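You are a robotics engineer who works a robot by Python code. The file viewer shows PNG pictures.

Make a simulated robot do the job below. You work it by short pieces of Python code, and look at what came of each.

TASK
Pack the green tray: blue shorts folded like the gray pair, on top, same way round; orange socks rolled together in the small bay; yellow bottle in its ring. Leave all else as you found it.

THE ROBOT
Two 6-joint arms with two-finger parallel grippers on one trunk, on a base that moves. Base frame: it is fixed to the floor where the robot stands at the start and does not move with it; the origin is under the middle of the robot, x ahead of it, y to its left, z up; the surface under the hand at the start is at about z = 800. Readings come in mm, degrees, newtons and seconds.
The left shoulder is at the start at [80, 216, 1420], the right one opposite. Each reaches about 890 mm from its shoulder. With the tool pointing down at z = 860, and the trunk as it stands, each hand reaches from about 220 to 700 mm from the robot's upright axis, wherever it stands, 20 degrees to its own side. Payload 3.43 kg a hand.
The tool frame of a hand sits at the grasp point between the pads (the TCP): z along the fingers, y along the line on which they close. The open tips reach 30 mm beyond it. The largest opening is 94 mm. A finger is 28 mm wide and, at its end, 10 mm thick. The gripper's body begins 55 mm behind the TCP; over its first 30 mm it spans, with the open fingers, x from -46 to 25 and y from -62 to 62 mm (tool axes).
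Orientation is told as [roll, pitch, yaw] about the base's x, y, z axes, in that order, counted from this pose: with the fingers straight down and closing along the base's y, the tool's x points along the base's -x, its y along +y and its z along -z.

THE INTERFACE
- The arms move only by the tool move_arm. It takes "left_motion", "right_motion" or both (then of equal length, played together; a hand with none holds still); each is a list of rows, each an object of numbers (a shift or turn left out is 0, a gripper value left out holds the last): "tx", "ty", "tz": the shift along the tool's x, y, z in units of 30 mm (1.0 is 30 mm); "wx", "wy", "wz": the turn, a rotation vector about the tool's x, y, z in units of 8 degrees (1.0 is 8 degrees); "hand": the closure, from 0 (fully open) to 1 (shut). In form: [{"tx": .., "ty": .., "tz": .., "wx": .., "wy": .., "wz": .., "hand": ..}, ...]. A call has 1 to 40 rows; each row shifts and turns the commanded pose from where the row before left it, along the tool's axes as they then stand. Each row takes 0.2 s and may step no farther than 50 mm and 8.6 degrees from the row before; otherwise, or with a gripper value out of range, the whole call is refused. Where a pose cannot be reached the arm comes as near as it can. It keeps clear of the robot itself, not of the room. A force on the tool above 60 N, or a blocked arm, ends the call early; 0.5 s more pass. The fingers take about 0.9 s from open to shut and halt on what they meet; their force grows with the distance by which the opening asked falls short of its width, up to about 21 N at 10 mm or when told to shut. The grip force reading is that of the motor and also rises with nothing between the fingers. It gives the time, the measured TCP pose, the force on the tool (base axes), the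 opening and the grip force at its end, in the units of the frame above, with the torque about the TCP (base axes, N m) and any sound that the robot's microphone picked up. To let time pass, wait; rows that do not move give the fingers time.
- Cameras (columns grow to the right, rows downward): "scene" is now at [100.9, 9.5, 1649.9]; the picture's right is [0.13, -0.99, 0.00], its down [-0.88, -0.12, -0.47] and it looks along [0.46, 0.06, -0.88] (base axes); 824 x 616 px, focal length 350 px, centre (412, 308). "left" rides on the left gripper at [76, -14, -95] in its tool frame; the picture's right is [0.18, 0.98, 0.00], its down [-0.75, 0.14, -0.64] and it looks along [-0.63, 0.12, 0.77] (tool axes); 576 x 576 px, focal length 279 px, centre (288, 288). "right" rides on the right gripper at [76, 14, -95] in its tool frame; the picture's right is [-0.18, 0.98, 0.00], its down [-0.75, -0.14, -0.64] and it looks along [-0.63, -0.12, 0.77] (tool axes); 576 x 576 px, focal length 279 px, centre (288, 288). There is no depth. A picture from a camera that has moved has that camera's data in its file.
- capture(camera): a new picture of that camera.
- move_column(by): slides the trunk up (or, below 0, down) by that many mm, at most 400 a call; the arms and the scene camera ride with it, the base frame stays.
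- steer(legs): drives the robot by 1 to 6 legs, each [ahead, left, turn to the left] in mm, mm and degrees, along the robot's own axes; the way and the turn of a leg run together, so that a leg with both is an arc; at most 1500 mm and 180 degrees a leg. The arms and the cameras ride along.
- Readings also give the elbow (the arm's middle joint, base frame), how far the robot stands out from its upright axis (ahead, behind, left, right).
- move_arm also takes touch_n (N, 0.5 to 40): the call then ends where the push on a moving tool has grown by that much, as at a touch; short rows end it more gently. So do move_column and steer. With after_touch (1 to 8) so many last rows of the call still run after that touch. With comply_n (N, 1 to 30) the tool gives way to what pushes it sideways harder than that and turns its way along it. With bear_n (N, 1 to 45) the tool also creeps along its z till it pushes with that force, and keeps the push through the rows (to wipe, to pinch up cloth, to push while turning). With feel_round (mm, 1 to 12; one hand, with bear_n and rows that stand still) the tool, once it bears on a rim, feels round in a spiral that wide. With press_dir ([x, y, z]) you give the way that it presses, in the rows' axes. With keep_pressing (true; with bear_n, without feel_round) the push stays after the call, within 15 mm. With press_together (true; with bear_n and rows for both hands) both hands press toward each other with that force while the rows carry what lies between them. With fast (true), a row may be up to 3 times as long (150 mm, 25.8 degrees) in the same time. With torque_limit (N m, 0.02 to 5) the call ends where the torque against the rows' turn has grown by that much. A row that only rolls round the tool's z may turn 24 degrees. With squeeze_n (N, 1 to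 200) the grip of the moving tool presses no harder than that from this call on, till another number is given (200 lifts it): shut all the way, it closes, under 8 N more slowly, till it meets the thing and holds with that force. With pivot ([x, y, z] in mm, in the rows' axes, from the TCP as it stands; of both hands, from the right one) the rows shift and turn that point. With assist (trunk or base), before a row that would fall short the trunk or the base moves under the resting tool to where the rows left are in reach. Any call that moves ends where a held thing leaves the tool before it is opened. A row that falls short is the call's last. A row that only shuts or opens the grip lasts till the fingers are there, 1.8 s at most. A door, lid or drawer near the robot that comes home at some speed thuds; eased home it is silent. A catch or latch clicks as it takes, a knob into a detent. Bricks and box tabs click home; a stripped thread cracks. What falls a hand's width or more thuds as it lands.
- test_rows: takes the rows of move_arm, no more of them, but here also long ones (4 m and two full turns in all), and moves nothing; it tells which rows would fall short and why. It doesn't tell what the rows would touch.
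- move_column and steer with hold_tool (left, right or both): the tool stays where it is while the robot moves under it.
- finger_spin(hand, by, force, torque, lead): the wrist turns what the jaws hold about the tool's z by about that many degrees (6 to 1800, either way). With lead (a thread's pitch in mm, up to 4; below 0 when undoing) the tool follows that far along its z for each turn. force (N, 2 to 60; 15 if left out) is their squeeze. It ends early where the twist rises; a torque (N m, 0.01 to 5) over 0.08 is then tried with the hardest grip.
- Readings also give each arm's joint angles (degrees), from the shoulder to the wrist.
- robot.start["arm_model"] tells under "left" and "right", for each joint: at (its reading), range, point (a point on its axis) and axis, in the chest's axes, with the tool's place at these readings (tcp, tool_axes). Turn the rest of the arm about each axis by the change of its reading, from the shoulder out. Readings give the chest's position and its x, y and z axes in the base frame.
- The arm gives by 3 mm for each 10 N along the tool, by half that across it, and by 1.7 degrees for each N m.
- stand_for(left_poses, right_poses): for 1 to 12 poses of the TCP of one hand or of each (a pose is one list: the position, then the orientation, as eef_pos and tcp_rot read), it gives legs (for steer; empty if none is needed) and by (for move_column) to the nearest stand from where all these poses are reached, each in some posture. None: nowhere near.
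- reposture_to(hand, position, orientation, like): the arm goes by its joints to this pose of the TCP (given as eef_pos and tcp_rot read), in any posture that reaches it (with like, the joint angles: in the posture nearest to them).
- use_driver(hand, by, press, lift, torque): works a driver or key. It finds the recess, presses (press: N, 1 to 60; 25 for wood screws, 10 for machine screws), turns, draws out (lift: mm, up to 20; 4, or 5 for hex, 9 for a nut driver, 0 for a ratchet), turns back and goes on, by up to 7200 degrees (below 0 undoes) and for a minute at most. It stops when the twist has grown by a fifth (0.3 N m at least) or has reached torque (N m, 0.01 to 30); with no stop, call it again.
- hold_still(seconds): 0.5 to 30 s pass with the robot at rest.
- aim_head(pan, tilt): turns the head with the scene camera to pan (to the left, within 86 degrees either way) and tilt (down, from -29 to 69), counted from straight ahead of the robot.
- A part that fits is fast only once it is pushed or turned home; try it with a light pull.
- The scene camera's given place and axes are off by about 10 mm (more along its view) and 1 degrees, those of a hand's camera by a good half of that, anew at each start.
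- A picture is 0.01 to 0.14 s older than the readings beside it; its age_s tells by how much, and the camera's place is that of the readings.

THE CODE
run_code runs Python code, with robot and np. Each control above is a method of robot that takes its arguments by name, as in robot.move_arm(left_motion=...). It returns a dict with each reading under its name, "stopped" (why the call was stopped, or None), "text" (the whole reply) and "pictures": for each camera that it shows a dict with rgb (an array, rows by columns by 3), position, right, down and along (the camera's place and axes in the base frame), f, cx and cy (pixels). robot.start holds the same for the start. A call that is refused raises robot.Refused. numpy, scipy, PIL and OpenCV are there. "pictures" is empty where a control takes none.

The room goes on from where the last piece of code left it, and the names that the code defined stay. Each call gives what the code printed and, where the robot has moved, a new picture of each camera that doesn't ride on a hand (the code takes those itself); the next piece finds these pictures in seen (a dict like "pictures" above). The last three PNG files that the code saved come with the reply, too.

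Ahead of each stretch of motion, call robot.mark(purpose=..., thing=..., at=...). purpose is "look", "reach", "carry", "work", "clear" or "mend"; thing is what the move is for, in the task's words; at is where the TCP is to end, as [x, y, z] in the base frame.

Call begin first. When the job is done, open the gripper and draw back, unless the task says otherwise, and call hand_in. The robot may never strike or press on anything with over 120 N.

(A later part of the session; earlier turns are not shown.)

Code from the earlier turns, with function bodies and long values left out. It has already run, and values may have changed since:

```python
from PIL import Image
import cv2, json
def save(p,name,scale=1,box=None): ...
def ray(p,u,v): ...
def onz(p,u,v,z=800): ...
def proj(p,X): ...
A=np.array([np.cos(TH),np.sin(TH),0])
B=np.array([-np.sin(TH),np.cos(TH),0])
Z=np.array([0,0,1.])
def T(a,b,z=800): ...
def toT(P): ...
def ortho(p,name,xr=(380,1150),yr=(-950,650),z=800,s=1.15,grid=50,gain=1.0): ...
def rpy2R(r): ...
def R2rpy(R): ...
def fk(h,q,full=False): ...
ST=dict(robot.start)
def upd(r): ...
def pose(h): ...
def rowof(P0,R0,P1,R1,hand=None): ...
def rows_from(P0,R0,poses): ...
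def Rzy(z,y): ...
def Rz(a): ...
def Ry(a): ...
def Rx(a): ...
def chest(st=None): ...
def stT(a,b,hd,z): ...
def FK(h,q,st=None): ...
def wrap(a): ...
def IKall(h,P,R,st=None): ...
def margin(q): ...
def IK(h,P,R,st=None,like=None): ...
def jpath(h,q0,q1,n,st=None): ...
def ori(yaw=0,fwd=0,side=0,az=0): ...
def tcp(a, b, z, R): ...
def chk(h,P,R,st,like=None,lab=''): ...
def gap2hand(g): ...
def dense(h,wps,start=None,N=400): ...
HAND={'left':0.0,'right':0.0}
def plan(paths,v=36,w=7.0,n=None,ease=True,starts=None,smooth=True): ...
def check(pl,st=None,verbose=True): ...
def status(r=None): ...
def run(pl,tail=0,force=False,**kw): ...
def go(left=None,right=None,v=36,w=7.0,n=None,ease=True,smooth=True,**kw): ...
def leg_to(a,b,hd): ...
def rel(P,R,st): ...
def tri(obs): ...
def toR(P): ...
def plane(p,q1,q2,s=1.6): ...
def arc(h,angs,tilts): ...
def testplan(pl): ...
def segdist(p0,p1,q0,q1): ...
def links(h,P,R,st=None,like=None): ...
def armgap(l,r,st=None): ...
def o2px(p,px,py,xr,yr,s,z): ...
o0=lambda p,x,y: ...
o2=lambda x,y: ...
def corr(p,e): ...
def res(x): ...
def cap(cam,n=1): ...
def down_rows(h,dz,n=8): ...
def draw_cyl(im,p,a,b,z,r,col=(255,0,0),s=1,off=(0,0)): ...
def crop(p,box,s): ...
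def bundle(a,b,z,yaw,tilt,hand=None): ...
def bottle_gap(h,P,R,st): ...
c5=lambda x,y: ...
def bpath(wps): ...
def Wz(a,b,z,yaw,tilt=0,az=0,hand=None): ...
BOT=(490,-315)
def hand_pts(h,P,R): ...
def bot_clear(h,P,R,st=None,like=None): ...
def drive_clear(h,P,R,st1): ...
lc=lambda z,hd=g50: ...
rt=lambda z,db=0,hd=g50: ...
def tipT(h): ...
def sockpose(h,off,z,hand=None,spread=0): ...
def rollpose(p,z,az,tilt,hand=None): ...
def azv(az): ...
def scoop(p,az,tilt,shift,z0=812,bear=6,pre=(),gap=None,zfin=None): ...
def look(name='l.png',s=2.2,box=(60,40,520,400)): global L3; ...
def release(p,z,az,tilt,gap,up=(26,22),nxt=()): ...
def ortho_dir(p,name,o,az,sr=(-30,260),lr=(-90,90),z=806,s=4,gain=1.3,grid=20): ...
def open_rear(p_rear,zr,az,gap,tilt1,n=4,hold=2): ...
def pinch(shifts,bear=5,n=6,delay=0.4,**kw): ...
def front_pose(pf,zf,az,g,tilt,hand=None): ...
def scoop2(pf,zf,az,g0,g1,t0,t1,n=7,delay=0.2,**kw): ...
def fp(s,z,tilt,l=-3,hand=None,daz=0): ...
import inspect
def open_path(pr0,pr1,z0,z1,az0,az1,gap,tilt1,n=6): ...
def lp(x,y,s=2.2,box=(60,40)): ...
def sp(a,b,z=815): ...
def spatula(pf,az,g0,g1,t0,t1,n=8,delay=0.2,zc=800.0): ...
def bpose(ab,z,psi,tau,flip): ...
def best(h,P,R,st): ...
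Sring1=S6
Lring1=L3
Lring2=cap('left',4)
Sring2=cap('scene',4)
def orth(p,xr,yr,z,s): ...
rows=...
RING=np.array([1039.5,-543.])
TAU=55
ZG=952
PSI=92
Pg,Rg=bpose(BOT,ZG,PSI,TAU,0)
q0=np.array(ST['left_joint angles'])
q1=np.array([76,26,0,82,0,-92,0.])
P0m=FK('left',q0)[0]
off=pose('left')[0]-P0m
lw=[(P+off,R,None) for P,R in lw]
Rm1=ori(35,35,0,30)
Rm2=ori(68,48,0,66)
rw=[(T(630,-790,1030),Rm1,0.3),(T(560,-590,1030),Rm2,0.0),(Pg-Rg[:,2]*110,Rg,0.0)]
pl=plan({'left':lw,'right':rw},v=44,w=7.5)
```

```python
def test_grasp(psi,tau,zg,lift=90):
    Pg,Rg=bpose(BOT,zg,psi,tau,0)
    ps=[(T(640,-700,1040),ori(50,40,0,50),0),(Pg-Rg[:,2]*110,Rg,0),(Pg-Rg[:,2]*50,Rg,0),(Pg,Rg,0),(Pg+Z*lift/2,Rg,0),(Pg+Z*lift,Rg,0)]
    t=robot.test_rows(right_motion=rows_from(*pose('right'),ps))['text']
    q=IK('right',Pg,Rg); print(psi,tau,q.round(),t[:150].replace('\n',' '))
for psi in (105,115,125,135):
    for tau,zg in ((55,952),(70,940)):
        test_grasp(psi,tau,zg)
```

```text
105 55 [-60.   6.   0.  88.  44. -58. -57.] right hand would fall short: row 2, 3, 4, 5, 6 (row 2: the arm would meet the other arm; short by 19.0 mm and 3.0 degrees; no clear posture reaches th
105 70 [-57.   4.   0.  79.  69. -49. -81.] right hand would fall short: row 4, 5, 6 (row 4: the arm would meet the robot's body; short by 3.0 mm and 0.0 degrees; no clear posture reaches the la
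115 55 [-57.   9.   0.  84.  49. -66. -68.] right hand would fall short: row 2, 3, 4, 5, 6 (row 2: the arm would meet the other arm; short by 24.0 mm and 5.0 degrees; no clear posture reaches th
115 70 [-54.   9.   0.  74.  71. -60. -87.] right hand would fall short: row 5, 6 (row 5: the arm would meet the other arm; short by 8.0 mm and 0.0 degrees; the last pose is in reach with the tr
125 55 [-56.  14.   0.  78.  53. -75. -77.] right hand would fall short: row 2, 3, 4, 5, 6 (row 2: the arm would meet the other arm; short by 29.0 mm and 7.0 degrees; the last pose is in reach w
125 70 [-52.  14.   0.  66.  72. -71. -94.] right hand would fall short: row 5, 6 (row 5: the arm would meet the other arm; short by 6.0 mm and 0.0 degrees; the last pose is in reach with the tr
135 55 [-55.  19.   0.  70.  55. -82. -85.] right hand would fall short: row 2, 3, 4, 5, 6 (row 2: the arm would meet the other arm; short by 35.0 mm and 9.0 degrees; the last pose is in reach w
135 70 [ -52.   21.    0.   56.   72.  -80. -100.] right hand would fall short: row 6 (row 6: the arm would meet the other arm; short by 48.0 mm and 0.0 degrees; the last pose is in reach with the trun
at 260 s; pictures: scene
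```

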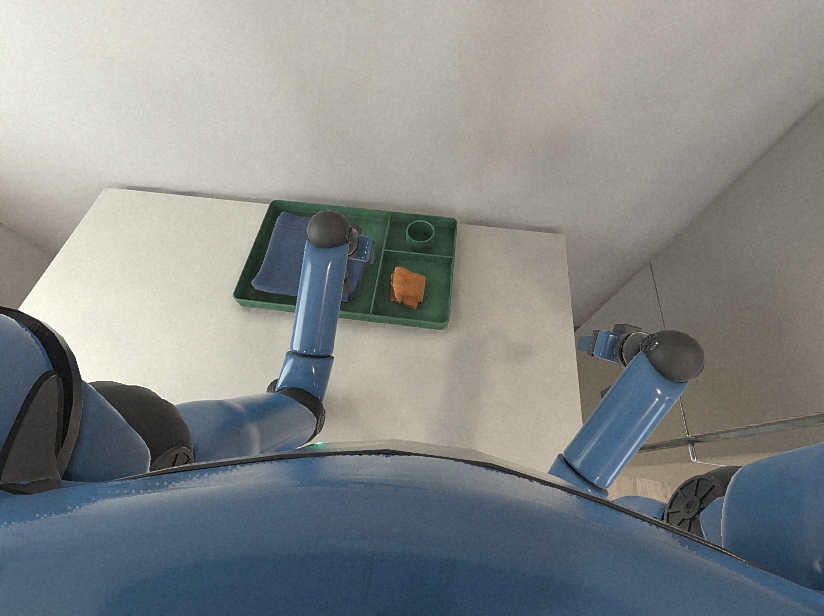

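```python
LQ=[(12,24,0,88,2,-92,-2),(45,32,0,78,0,-92,0),(76,28,0,80,0,-92,0)]
lw=[(FK('left',np.array(q,float))[0]+off,FK('left',np.array(q,float))[1],None) for q in LQ]
pll=plan({'left':lw},v=44,w=7.5); print('L',[bot_clear('left',P,R) for P,R,_ in pll['left']]); print([toT(P+30*R[:,2]).round().tolist() for P,R,_ in pll['left'][::3]])
def test_grasp(psi,tau,zg,lift=90):
    Pg,Rg=bpose(BOT,zg,psi,tau,0); hl=HAND['left']
    ps=[(T(650,-830,1040),ori(25,35,0,25),0),(T(640,-700,1040),ori(50,40,0,50),0),(T(600,-560,1040),ori(psi-25,tau,0,psi-25),0),(Pg-Rg[:,2]*110,Rg,0),(Pg-Rg[:,2]*50,Rg,0),(Pg,Rg,0),(Pg+Z*lift/2,Rg,0),(Pg+Z*lift,Rg,0)]
    lp_=[(P,R,hl) for P,R,_ in lw]+[(lw[-1][0],lw[-1][1],hl)]*5
    t=robot.test_rows(right_motion=rows_from(*pose('right'),ps),left_motion=rows_from(*pose('left'),lp_))['text']
    q=IK('right',Pg,Rg); print(psi,tau,q.round(),t[:150].replace('\n',' '))
for psi in (105,115,125,135):
    for tau,zg in ((55,952),(65,945)):
        test_grasp(psi,tau,zg)
```

```text
L [44, 39, 39, 46, 54, 60, 66, 72, 78, 85, 91, 95, 96, 96, 98, 102, 107, 112, 119, 126, 130]
[[846.0, -400.0, 990.0], [893.0, -292.0, 989.0], [894.0, -169.0, 992.0], [839.0, -37.0, 1000.0], [758.0, 51.0, 1003.0], [659.0, 110.0, 997.0], [537.0, 162.0, 982.0]]
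105 55 [-60.   6.   0.  88.  44. -58. -57.] right hand would fall short: row 6, 7, 8 (row 6: the arm would meet the robot's body; short by 33.0 mm and 0.0 degrees; no clear posture reaches the l
105 65 [-58.   4.   0.  83.  59. -51. -72.] right hand would fall short: row 6, 7, 8 (row 6: the arm would meet the robot's body; short by 9.0 mm and 0.0 degrees; no clear posture reaches the la
115 55 [-57.   9.   0.  84.  49. -66. -68.] right hand would fall short: row 6, 7, 8 (row 6: the arm would meet the robot's body; short by 3.0 mm and 0.0 degrees; no clear posture reaches the la
115 65 [-55.   9.   0.  78.  63. -62. -80.] every row is in reach
125 55 [-56.  14.   0.  78.  53. -75. -77.] every row is in reach
125 65 [-53.  14.   0.  71.  65. -72. -87.] every row is in reach
135 55 [-55.  19.   0.  70.  55. -82. -85.] every row is in reach
135 65 [-52.  20.   0.  62.  66. -80. -94.] every row is in reach
at 260 s; pictures: scene
```

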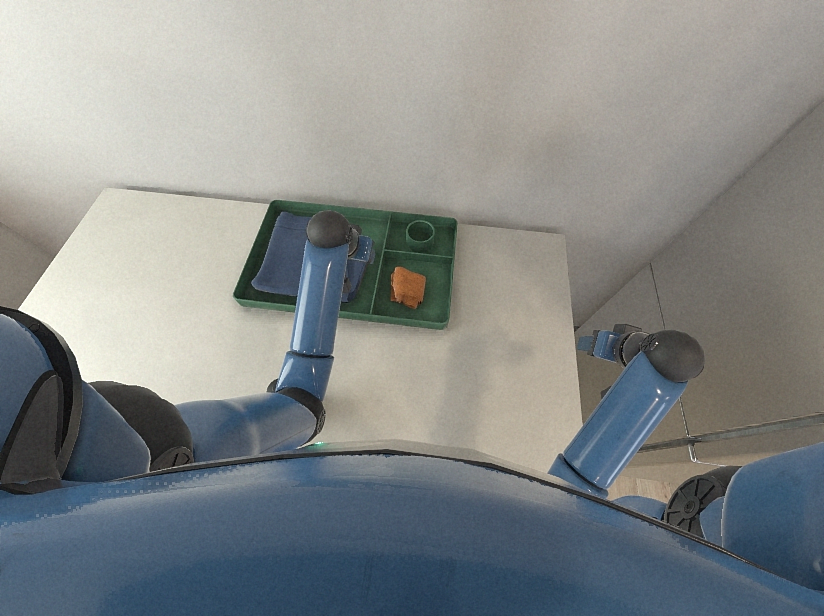

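```python
PSI=125; TAU=60; ZG=950
Pg,Rg=bpose(BOT,ZG,PSI,TAU,0)
rw=[(T(650,-790,1035),ori(35,35,0,32),0.3),(T(620,-580,1035),ori(82,50,0,80),0.0),(Pg-Rg[:,2]*110,Rg,0.0)]
pl=plan({'left':lw,'right':rw},v=44,w=7.8)
print(check(pl),len(pl['left']))
print('L',[bot_clear('left',P,R) for P,R,_ in pl['left']])
print('R',[bot_clear('right',P,R) for P,R,_ in pl['right']])
print('gap',[armgap(l,r) for l,r in zip(pl['left'],pl['right'])])
t=testplan({'left':pl['left']+[pl['left'][-1]]*3,'right':pl['right']+[(Pg-Rg[:,2]*k,Rg,0) for k in (70,35,0)]})
if 'every row' in t:
    robot.mark(purpose='reach',thing='yellow bottle',at=Pg.tolist())
    run(pl)
    Rb1=cap('right',4); save(Rb1,'r.png',1.6); Sb1=cap('scene',4); save(Sb1,'s.png',1.5)
```

```text
left rows 24 margin 21.3 min elbow z 1092 max dq 5 bad [] q end [76, 28, 0, 80, 0, -92, 0]
right rows 24 margin 10.6 min elbow z 1077 max dq 5 bad [] q end [-42, 10, 0, 90, 59, -89, -78]
True 24
L [46, 43, 40, 40, 41, 44, 49, 54, 58, 62, 68, 75, 83, 91, 95, 96, 97, 99, 102, 107, 113, 120, 126, 130]
R [430, 431, 433, 436, 440, 440, 414, 389, 364, 339, 314, 289, 265, 241, 219, 196, 174, 152, 131, 109, 88, 68, 53, 46]
gap [428, 428, 430, 430, 431, 431, 431, 431, 431, 431, 431, 431, 431, 431, 423, 409, 395, 382, 369, 357, 346, 335, 328, 324]
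every row is in reach
left rows 24 margin 21.3 min elbow z 1092 max dq 5 bad [] q end [76, 28, 0, 80, 0, -92, 0]
right rows 24 margin 10.6 min elbow z 1077 max dq 5 bad [] q end [-42, 10, 0, 90, 59, -89, -78]
left joints allow a turn about the tool's z of: [170.0, -170.0]
right joints allow a turn about the tool's z of: [250.0, -90.0]
t 266.3 stop None | robot [ 254. -603.] -0.6 chest z 1441.2
  left tip [480.8 179.  975.5] z [ 0.07  0.27 -0.96] y [-0.97  0.25 -0.  ] gap 46.0 gf 0.1 F [-1.7, -1.0, 1.0] q [76, 28, 0, 80, 0, -92, 0]
  right tip [ 528.2 -372.6  989.4] z [-0.5   0.71 -0.5 ] y [-0.82 -0.58  0.  ] gap 93.0 gf 0.1 F [1.0, 0.8, -0.2] q [-42, 10, 0, 90, 60, -90, -78]
at 266 s; pictures: scene, r.png, s.png
```

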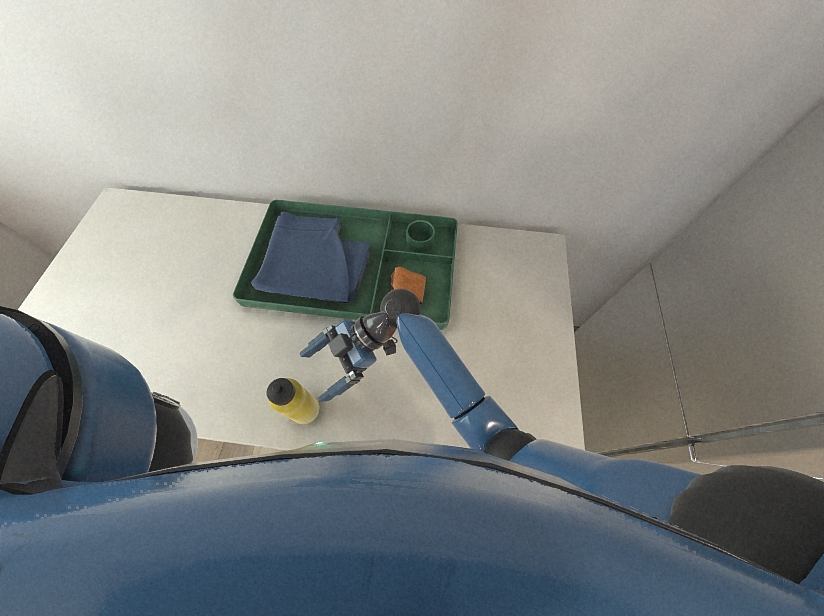

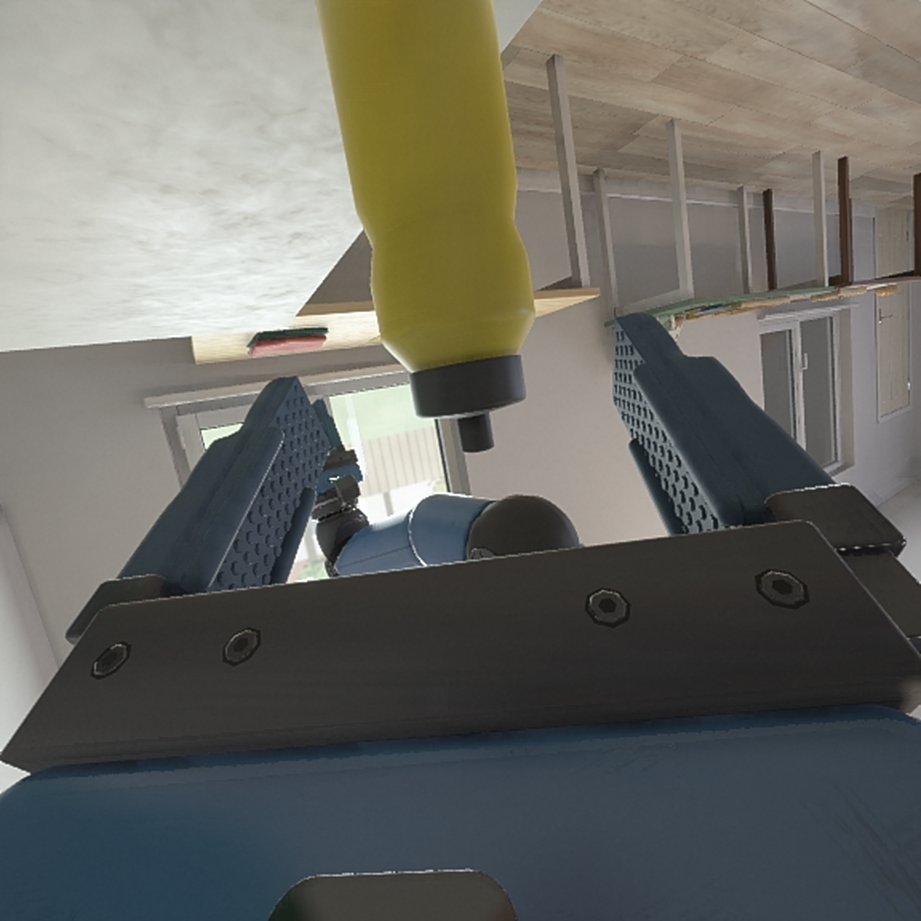

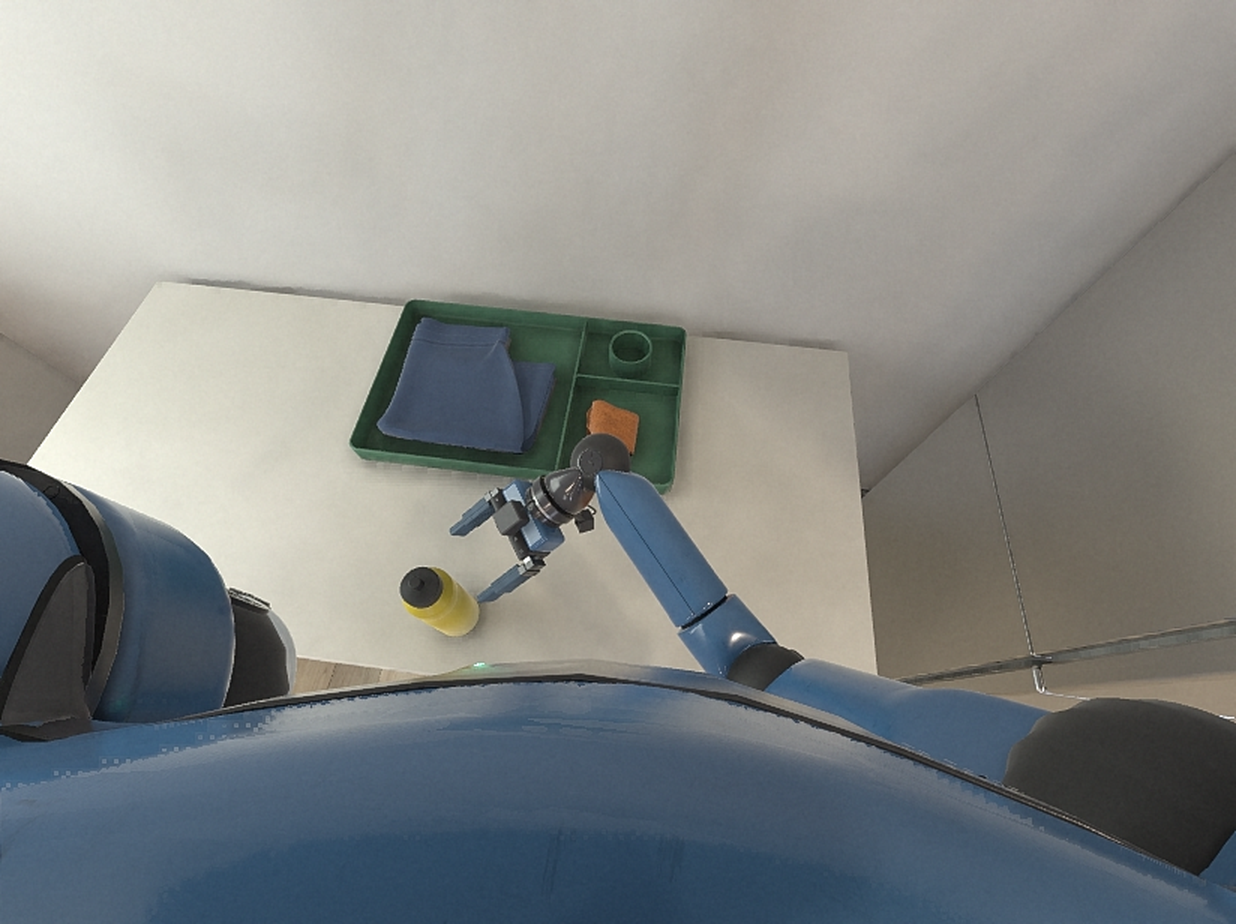

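```python
Image.fromarray(np.clip(Sb1['rgb']*1.6,0,255).astype(np.uint8)).crop((260,370,330,430)).resize((1050,900),Image.LANCZOS).save('s.png')
def vplane(p,c,name,zr=(840,1040),w=60,s=4,gain=1.2):
    C=toT(np.array(p['position'])); d=np.array(c)-C[:2]; D=np.linalg.norm(d); d/=D; n=np.array([d[1],-d[0]])
    ll=np.arange(-w,w,1/s); zz=np.arange(zr[1],zr[0],-1/s); LL,ZZ=np.meshgrid(ll,zz)
    ab=np.array(c)+LL[...,None]*n; P=ab[...,:1]*A+ab[...,1:]*B+ZZ[...,None]*Z; uv=proj(p,P).astype(np.float32)
    im=cv2.remap(p['rgb'],uv[...,0]-.5,uv[...,1]-.5,cv2.INTER_CUBIC)
    f=im.astype(float); m=(f[...,1]-f[...,2]>0.45*f[...,1])&(f[...,1]>40)
    out=[]
    for z in range(zr[0]+10,zr[1],10):
        row=m[int((zr[1]-z)*s)]; idx=np.where(row)[0]
        if len(idx)>50: out.append((z,round(ll[idx[0]]/2+ll[idx[-1]]/2,1),round((ll[idx[-1]]-ll[idx[0]])/2*np.cos(np.arctan((ll[idx[-1]]-ll[idx[0]])/2/D)),1)))
    im=np.ascontiguousarray(np.clip(im*gain,0,255).astype(np.uint8))
    for z in range(zr[0],zr[1],20): cv2.line(im,(0,int((zr[1]-z)*s)),(20,int((zr[1]-z)*s)),(255,0,0),1); cv2.putText(im,str(z),(22,int((zr[1]-z)*s)+4),0,.45,(255,0,0),1)
    cv2.line(im,(int(w*s),0),(int(w*s),im.shape[0]),(0,0,255),1)
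    Image.fromarray(im).save(name); print('D',round(D,1),'n',n.round(2),out)
vplane(Rb1,BOT,'v.png')
```

```text
D 211.0 n [0.86 0.51] [(850, np.float64(1.4), np.float64(31.5)), (860, np.float64(1.4), np.float64(32.7)), (870, np.float64(1.4), np.float64(33.2)), (880, np.float64(1.4), np.float64(33.7)), (890, np.float64(1.5), np.float64(33.8)), (900, np.float64(1.5), np.float64(33.8)), (910, np.float64(1.0), np.float64(32.4)), (920, np.float64(0.9), np.float64(29.8)), (930, np.float64(1.1), np.float64(31.5)), (940, np.float64(0.9), np.float64(33.0)), (950, np.float64(1.1), np.float64(33.2)), (960, np.float64(5.0), np.float64(29.9)), (970, np.float64(0.6), np.float64(24.9))]
at 266 s; pictures: s.png, v.png
```

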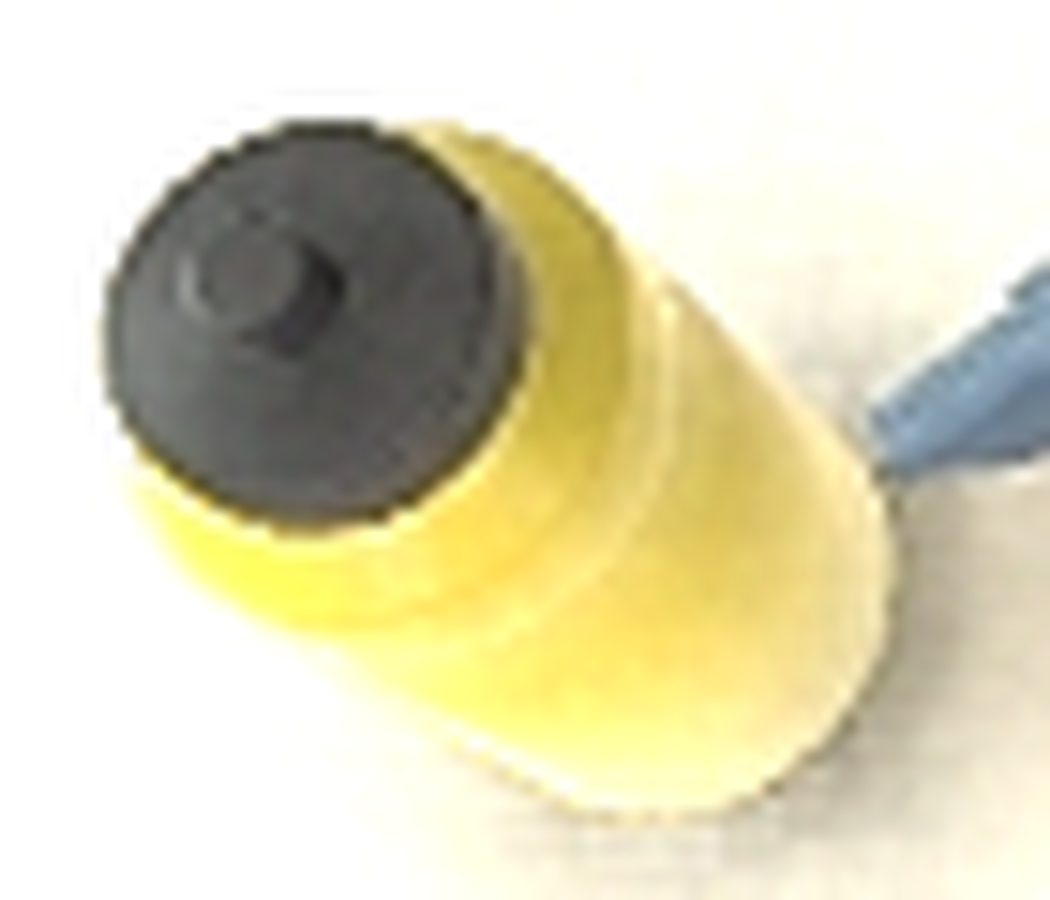

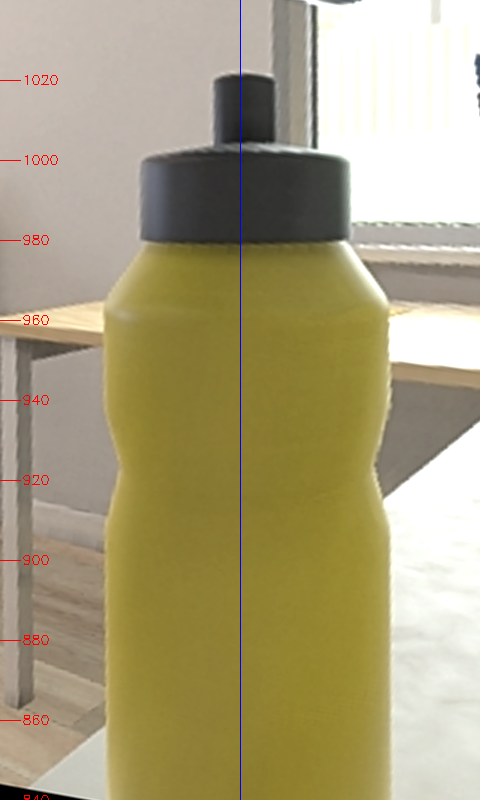

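```python
X,res=tri([(Sb1,260+252/15,370+275/15),(Rb1,479/1.6,449.5/1.6)]); print(toT(X),res)
# cap top circle in the scene picture
ortho(Sb1,'o.png',xr=(440,540),yr=(-365,-265),s=8,grid=10,z=1001,gain=1.3)
ortho(Sb1,'o1.png',xr=(440,540),yr=(-365,-265),s=8,grid=10,z=804,gain=1.0)
Lb=cap('left'); print(proj(Lb,T(490,-315,900)))
```

```text
[ 490.37542945 -316.59719691 1019.53270297] [1.5, 1.5]
[343.61174469 759.37654057]
at 266 s; pictures: o.png, o1.png
```

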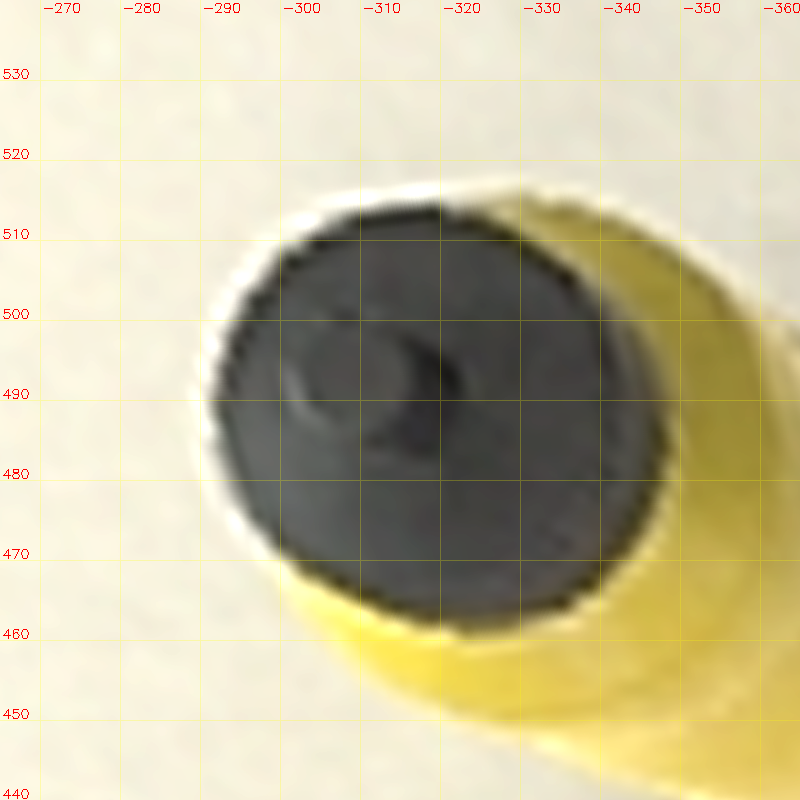

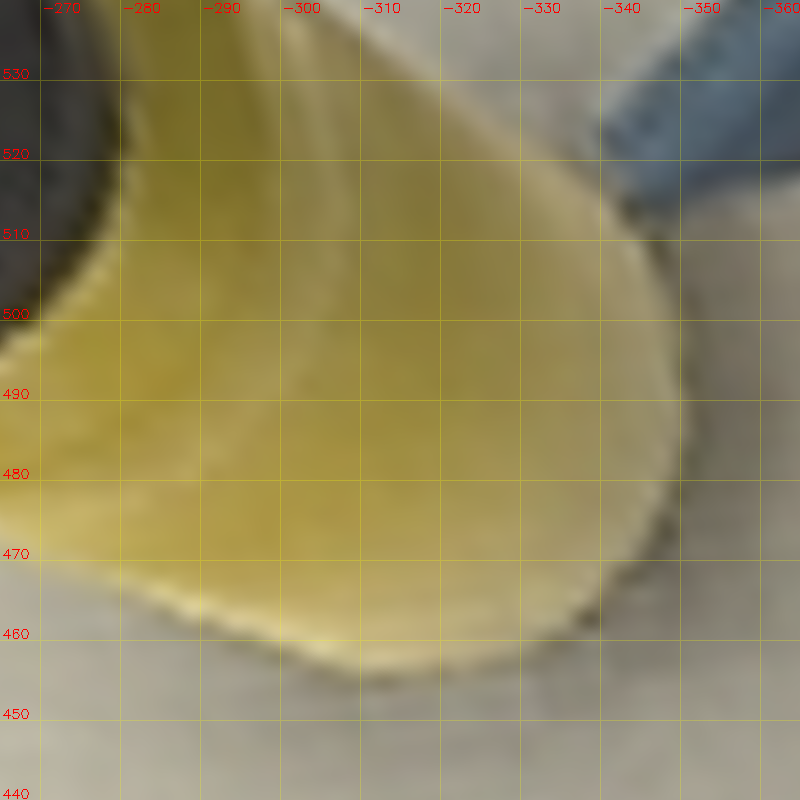

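```python
BOT2=np.array([491,-315.5]); Pg,Rg=bpose(BOT2,ZG,PSI,TAU,0)
robot.mark(purpose='reach',thing='yellow bottle',at=Pg.tolist())
r=go(right=[(Pg,Rg,0.0)],v=26,tail=1)
Rb2=cap('right',3); vplane(Rb2,BOT2,'v.png',zr=(860,1040)); save(Rb2,'r.png',1.5)
print(toT(pose('right')[0]))
```

```text
right rows 6 margin 27.0 min elbow z 1090 max dq 4 bad [] q end [-54, 14, 0, 75, 59, -73, -82]
right joints allow a turn about the tool's z of: [250.0, -90.0]
t 267.9 stop None | robot [ 254. -603.] -0.6 chest z 1441.2
  left tip [480.8 179.  975.5] z [ 0.07  0.27 -0.96] y [-0.97  0.25 -0.  ] gap 46.0 gf 0.1 F [-1.7, -1.1, 1.0] q [76, 28, 0, 80, 0, -92, 0]
  right tip [ 476.2 -293.7  935.7] z [-0.5   0.71 -0.5 ] y [-0.82 -0.57  0.  ] gap 93.0 gf 0.0 F [0.9, -1.0, 0.7] q [-54, 14, 0, 75, 59, -73, -82]
D 115.9 n [0.88 0.47] [(870, np.float64(0.8), np.float64(33.7)), (880, np.float64(1.1), np.float64(34.1)), (890, np.float64(0.8), np.float64(33.9)), (900, np.float64(1.1), np.float64(33.2)), (910, np.float64(2.8), np.float64(29.9)), (920, np.float64(3.2), np.float64(27.2)), (930, np.float64(3.2), np.float64(28.1)), (940, np.float64(0.9), np.float64(33.4)), (950, np.float64(0.4), np.float64(33.0)), (960, np.float64(0.9), np.float64(32.5)), (970, np.float64(2.9), np.float64(30.3))]
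[ 491.07909345 -315.10440171  950.6       ]
at 268 s; pictures: scene, v.png, r.png
```

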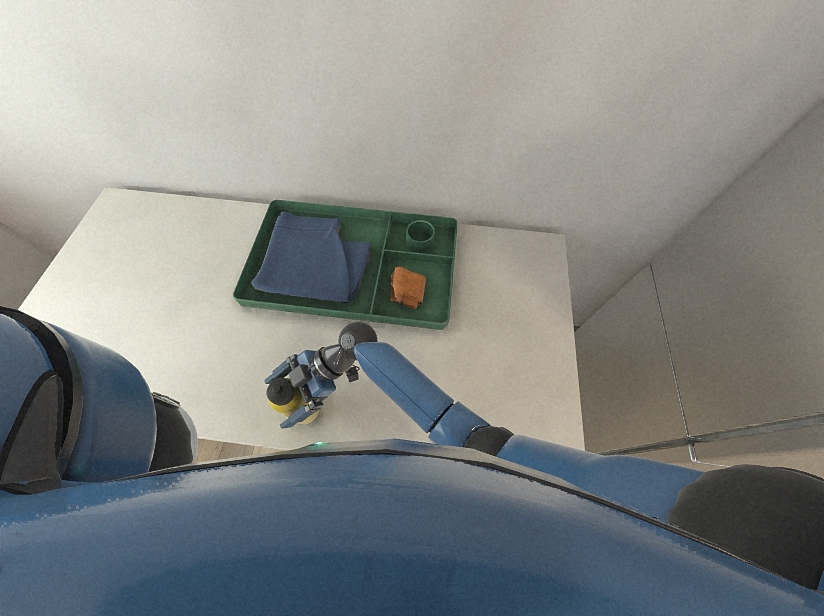

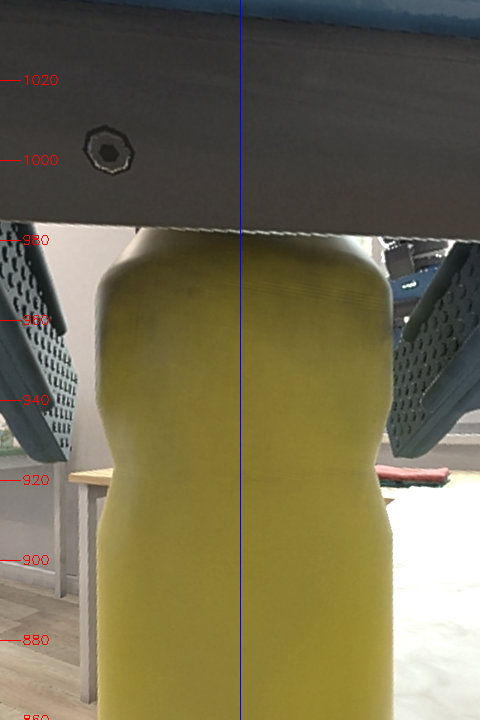

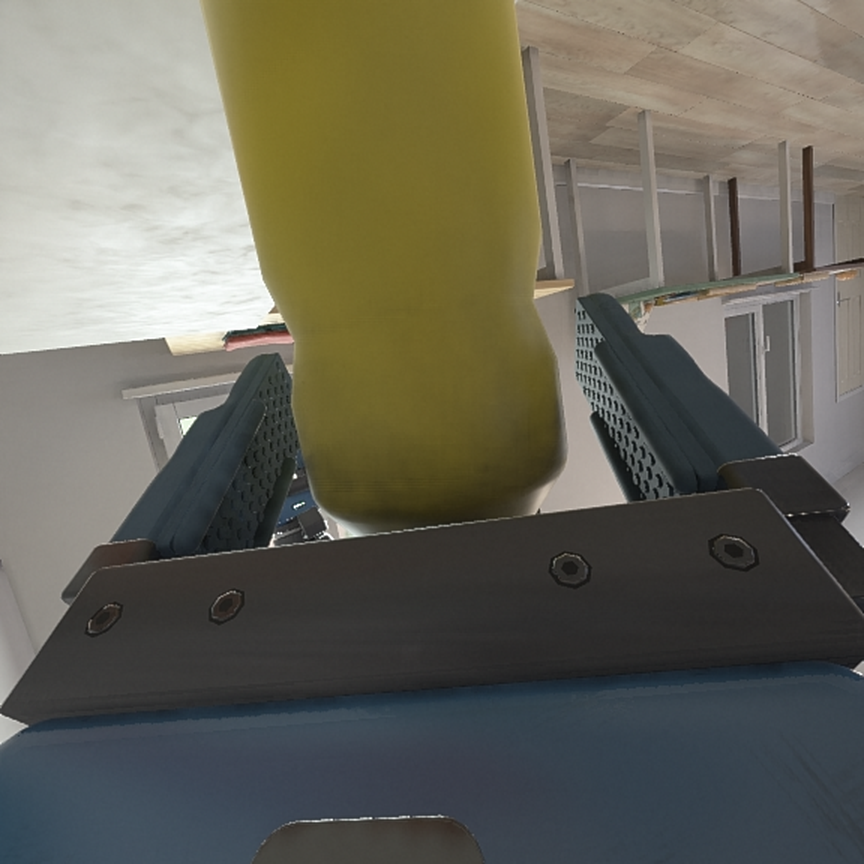

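```python
r=upd(robot.move_arm(right_motion=[dict(hand=0.25),dict(hand=0.5),dict(hand=0.5),dict(hand=0.5)])); HAND['right']=0.5; status()
Rb3=cap('right',3); vplane(Rb3,toT(pose('right')[0])[:2],'v.png',zr=(860,1040))
Pgrasp=toT(pose('right')[0]); print(Pgrasp)
```

```text
t 269.5 stop None | robot [ 254. -603.] -0.6 chest z 1441.2
  left tip [480.7 178.9 975.6] z [ 0.07  0.27 -0.96] y [-0.97  0.25 -0.  ] gap 46.0 gf 0.2 F [-1.7, -1.0, 0.9] q [76, 28, 0, 80, 0, -92, 0]
  right tip [ 476.1 -293.8  935.4] z [-0.5   0.71 -0.5 ] y [-0.82 -0.57  0.  ] gap 73.6 gf 20.9 F [0.6, -1.5, 1.7] q [-54, 14, 0, 75, 59, -73, -82]
D 116.2 n [0.88 0.47] [(870, np.float64(0.6), np.float64(33.8)), (880, np.float64(1.0), np.float64(34.2)), (890, np.float64(0.6), np.float64(34.1)), (900, np.float64(0.8), np.float64(33.5)), (910, np.float64(2.8), np.float64(30.2)), (920, np.float64(3.0), np.float64(27.5)), (930, np.float64(3.2), np.float64(28.1)), (940, np.float64(-0.1), np.float64(33.6)), (950, np.float64(0.4), np.float64(32.5)), (960, np.float64(1.1), np.float64(31.6)), (970, np.float64(4.8), np.float64(28.6))]
[ 490.95557105 -315.17326545  950.3       ]
at 270 s; pictures: scene, v.png
```

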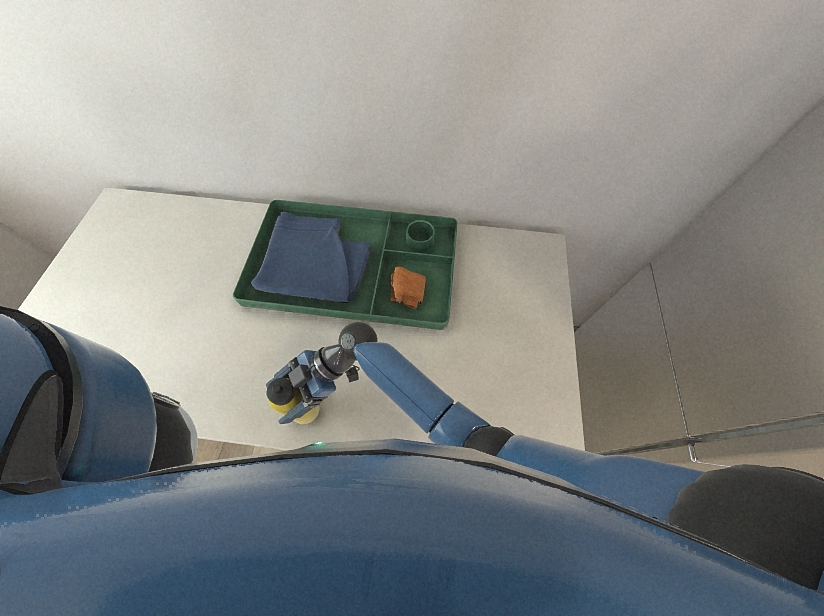

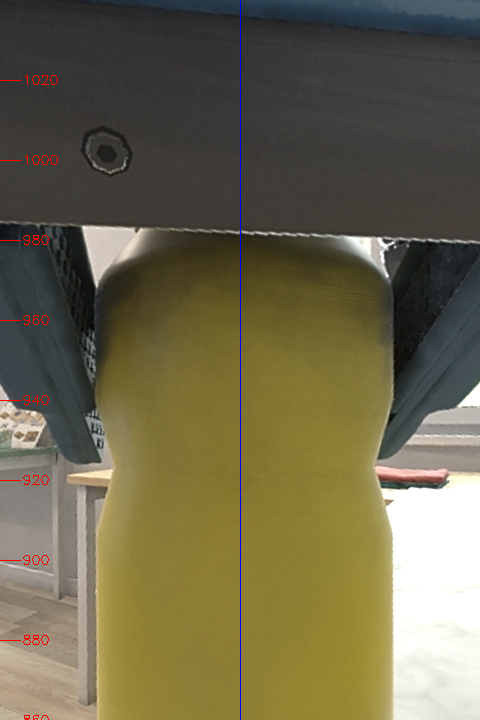

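```python
def bw(ab,z,psi): P,R=bpose(ab,z,psi,TAU,0); return (P,R,None)
wps=[bw((500,-322),1000,123),bw((570,-355),1055,108),bw((800,-455),1075,60),bw(RING,1068,20)]
pl=plan({'right':wps},v=40,w=7)
print(check(pl),[ (toT(P).round().astype(int).tolist()) for P,R,_ in pl['right']][::2])
t=testplan(pl)
if 'every row' in t:
    robot.mark(purpose='carry',thing='yellow bottle',at=T(RING[0],RING[1],954).tolist())
    run(pl,tail=2)
    Rb4=cap('right',3); vplane(Rb4,toT(pose('right')[0])[:2],'v.png',zr=(960,1140)); save(Rb4,'r.png',1.5)
    Sb4=cap('scene',4); print(toT(pose('right')[0]))
```

```text
right rows 19 margin 36.8 min elbow z 1089 max dq 8 bad [] q end [-22, 40, 0, 55, -2, -34, 2]
True [[492, -317, 967], [519, -332, 1026], [583, -361, 1057], [646, -389, 1067], [711, -418, 1072], [779, -446, 1075], [848, -474, 1075], [920, -501, 1074], [994, -527, 1071], [1039, -543, 1068]]
every row is in reach
right rows 19 margin 36.8 min elbow z 1089 max dq 8 bad [] q end [-22, 40, 0, 55, -2, -34, 2]
right joints allow a turn about the tool's z of: [170.0, -170.0]
t 273.9 stop None | robot [ 254. -603.] -0.6 chest z 1441.2
  left tip [481.3 178.7 975.4] z [ 0.07  0.27 -0.96] y [-0.97  0.25  0.  ] gap 46.0 gf 0.1 F [-0.7, -0.2, 1.6] q [76, 28, 0, 80, 0, -92, 0]
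  right tip [1063.8 -533.7 1055.3] z [ 0.81  0.3  -0.5 ] y [-0.34  0.94 -0.01] gap 73.6 gf 20.9 F [-2.2, 0.9, -7.2] q [-22, 39, 0, 56, -2, -35, 2]
D 114.7 n [ 0.24 -0.97] [(970, np.float64(14.5), np.float64(21.1)), (980, np.float64(1.5), np.float64(33.5)), (990, np.float64(1.6), np.float64(33.6)), (1000, np.float64(1.8), np.float64(33.7)), (1010, np.float64(1.9), np.float64(33.8)), (1020, np.float64(1.8), np.float64(33.7)), (1030, np.float64(1.4), np.float64(32.5)), (1040, np.float64(1.0), np.float64(29.7)), (1050, np.float64(0.9), np.float64(30.7)), (1060, np.float64(0.4), np.float64(33.1)), (1070, np.float64(1.5), np.float64(33.0)), (1080, np.float64(2.8), np.float64(31.5)), (1090, np.float64(6.0), np.float64(26.7))]
[1039.40356144 -542.5151486  1070.3       ]
at 274 s; pictures: scene, v.png, r.png
```

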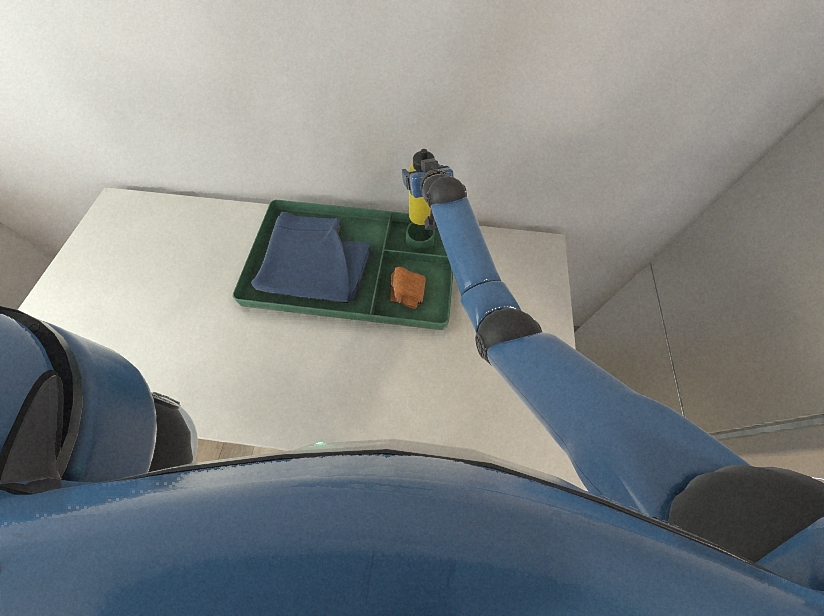

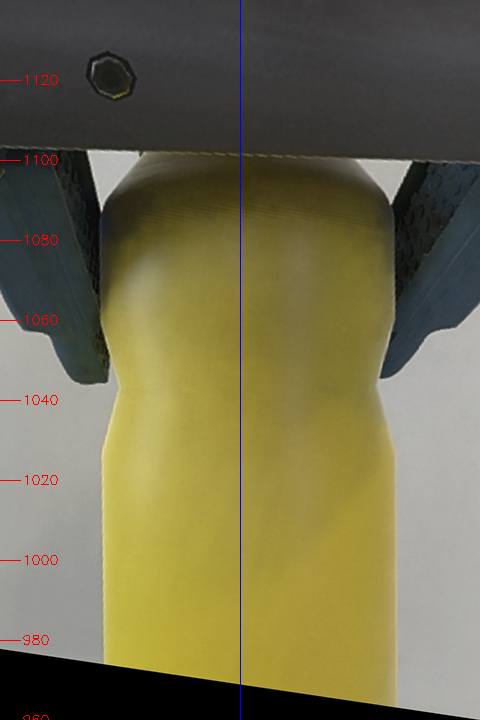

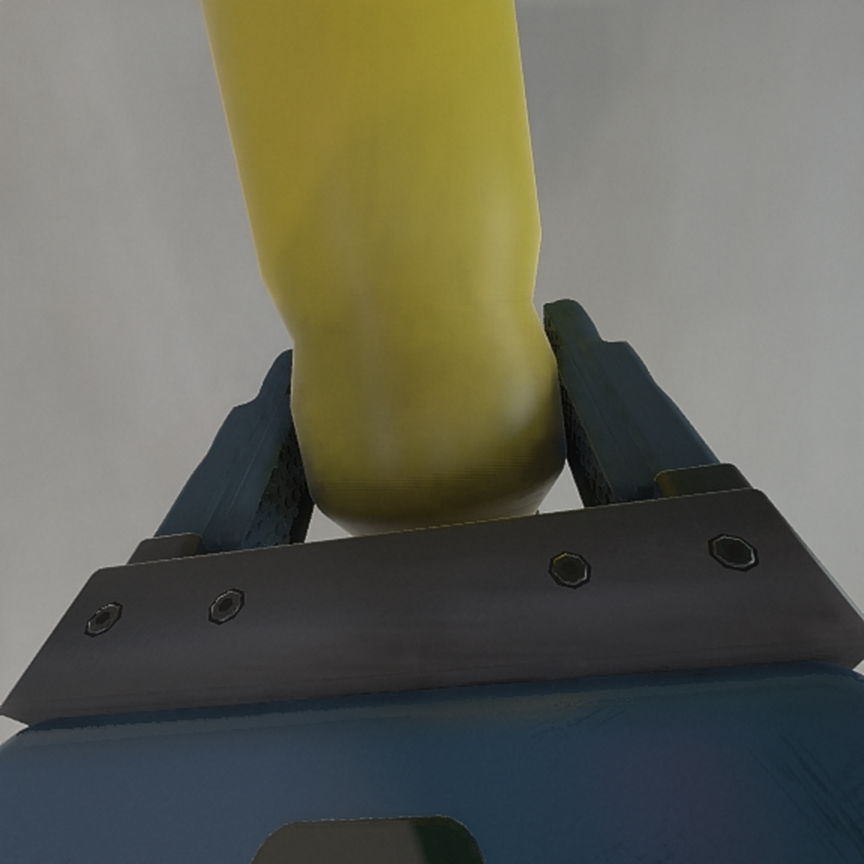

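```python
upd(robot.move_column(by=-54)); status()
Pt=toT(pose('right')[0]); print(Pt)
Sb5=cap('scene',8)
def ringview(p,name,Pt,zb):
    c=proj(p,T(RING[0],RING[1],880)); x0,y0=int(c[0])-30,int(c[1])-32; s=15
    im=np.array(Image.fromarray(np.clip(p['rgb']*1.4,0,255).astype(np.uint8)).crop((x0,y0,x0+60,y0+60)).resize((60*s,60*s),Image.BICUBIC))
    raw=im.copy()
    th=np.radians(np.arange(0,361,5))
    def circ(a,b,z,r,col):
        uv=proj(p,np.array([T(a+r*np.cos(t),b+r*np.sin(t),z) for t in th])); pts=((uv-[x0,y0])*s*16).astype(np.int32)
        cv2.polylines(im,[pts],False,col,1,cv2.LINE_AA,4)
    circ(RING[0],RING[1],854.5,40.8,(255,0,0))
    for dz in (6,60): circ(Pt[0],Pt[1],zb+dz,35.3,(0,0,255))
    Image.fromarray(np.hstack([raw,im])).save(name)
ringview(Sb5,'s.png',Pt,Pt[2]-150)
```

```text
t 275.2 stop None | robot [ 254. -603.] -0.6 chest z 1388.2
  left tip [481.4 179.2 921.6] z [ 0.07  0.27 -0.96] y [-0.97  0.25  0.  ] gap 46.0 gf 0.0 F [-0.6, -1.2, 0.8] q [76, 28, 0, 80, 0, -92, 0]
  right tip [1064.3 -533.5 1002. ] z [ 0.81  0.3  -0.5 ] y [-0.34  0.94 -0.01] gap 73.6 gf 20.9 F [-2.8, 0.7, -8.7] q [-22, 39, 0, 55, -2, -34, 2]
[1039.87032173 -542.33588669 1017.        ]
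at 275 s; pictures: scene, s.png
```

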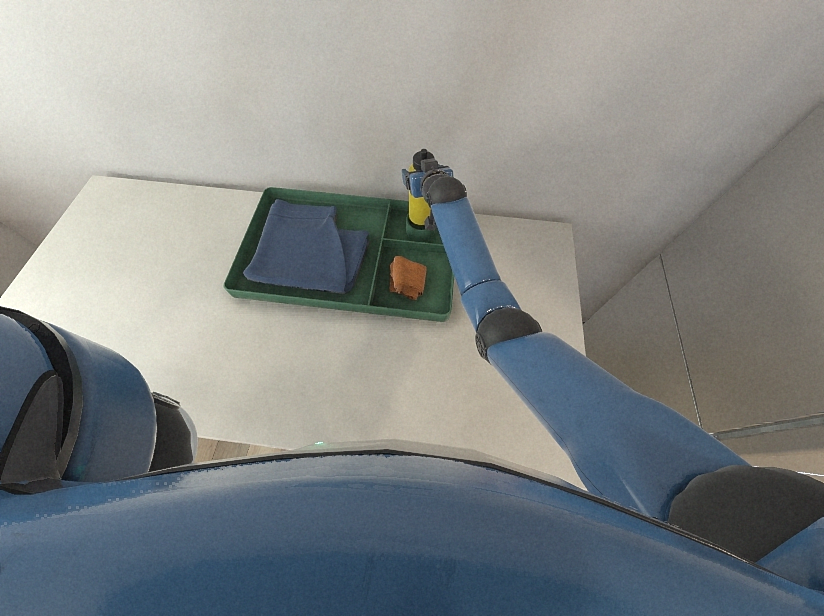

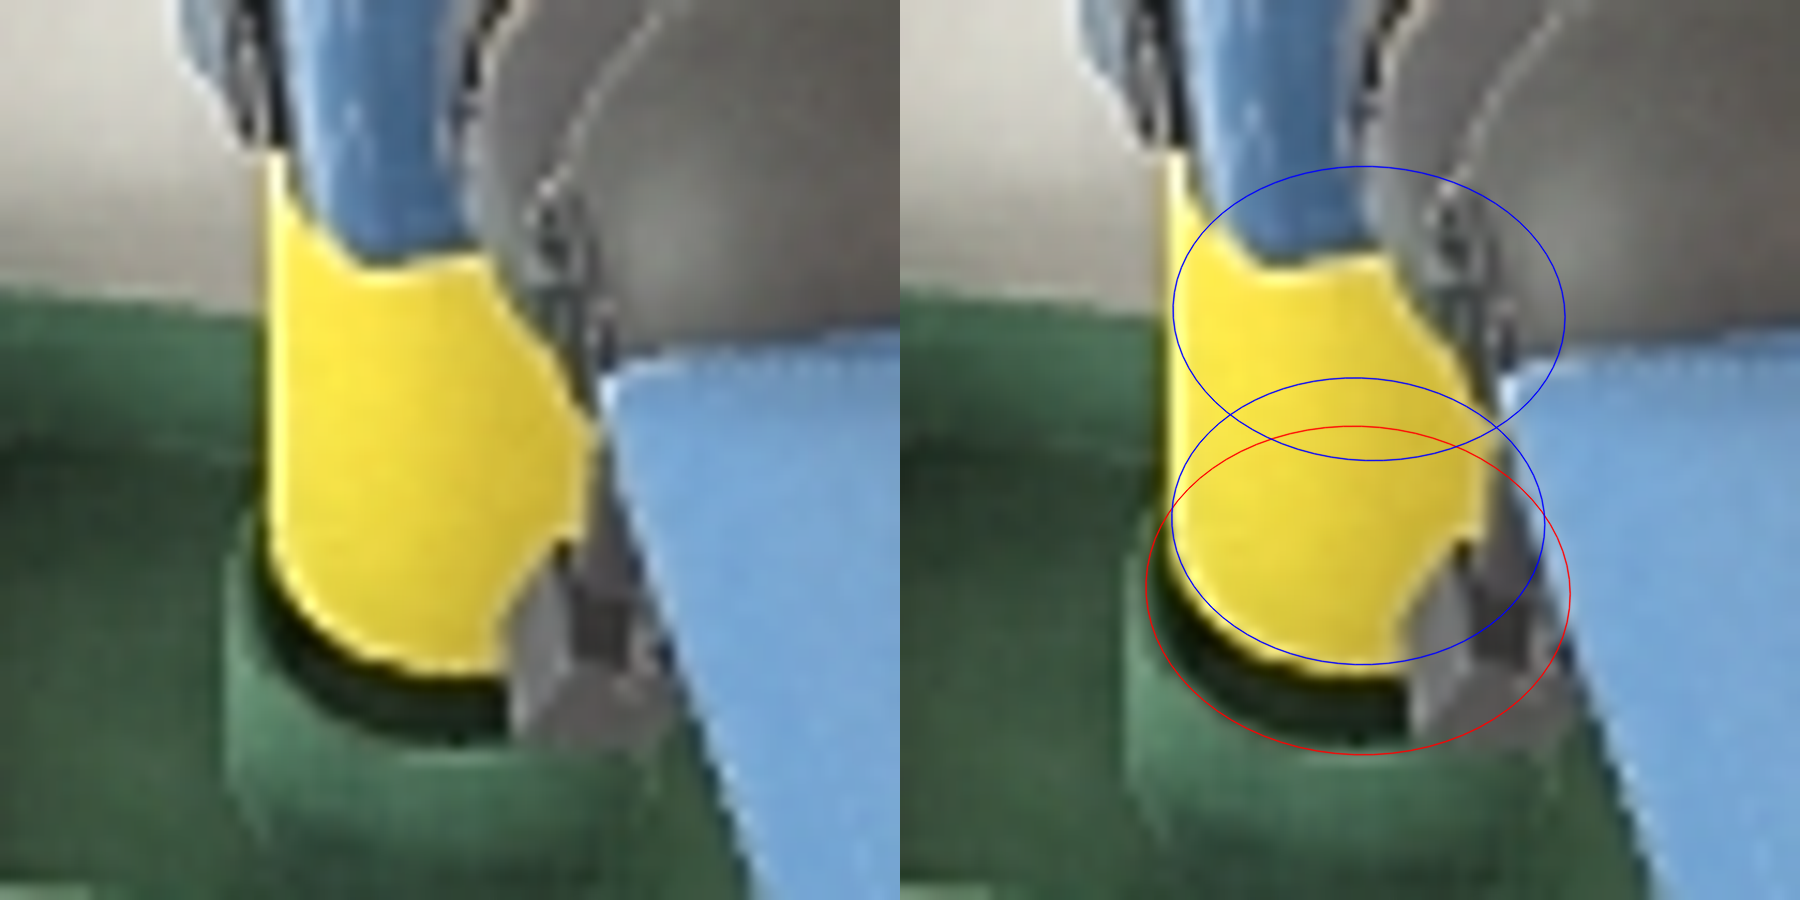

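```python
r=upd(robot.move_column(by=-68,touch_n=6)); print(r['stopped']); status()
Pt=toT(pose('right')[0]); print(Pt)
Sb6=cap('scene',8); ringview(Sb6,'s.png',Pt,Pt[2]-150)
print([l for l in r['text'].split('\n') if not l.startswith(('left_','right_'))])
```

```text
the force on the tool changed by as much as was asked; the commanded pose is now the measured one
t 279.7 stop the force on the tool changed by as much as was asked; the commanded pose is now the measured one | robot [ 254. -603.] -0.6 chest z 1322.8
  left tip [481.4 179.2 857.1] z [ 0.07  0.27 -0.96] y [-0.97  0.25  0.  ] gap 46.0 gf 0.1 F [-2.2, -0.5, 1.6] q [76, 28, 0, 80, 0, -92, 0]
  right tip [1064.7 -534.   940.4] z [ 0.81  0.29 -0.5 ] y [-0.34  0.94 -0.01] gap 73.6 gf 21.1 F [-2.1, 0.0, -6.0] q [-22, 39, 0, 56, -2, -36, 2]
[1040.33816287 -542.88463496  955.4       ]
['t: 279.7', 'trunk travel left (down, up): [-656.0, 184.0]', 'robot x, y, heading: [408.7, -510.6, 15.3]', 'stands out: [830.0, 350.0, 800.0, 370.0]', 'chest position: [410.5, -504.8, 1322.8]', 'chest axes: [[0.9639, 0.2664, -0.001], [-0.2664, 0.9639, -0.0003], [0.0009, 0.0005, 1.0]]', 'head pan, tilt: [7.6, 62.2]', 'stopped: the force on the tool changed by as much as was asked; the commanded pose is now the measured one']
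at 280 s; pictures: scene, s.png
```

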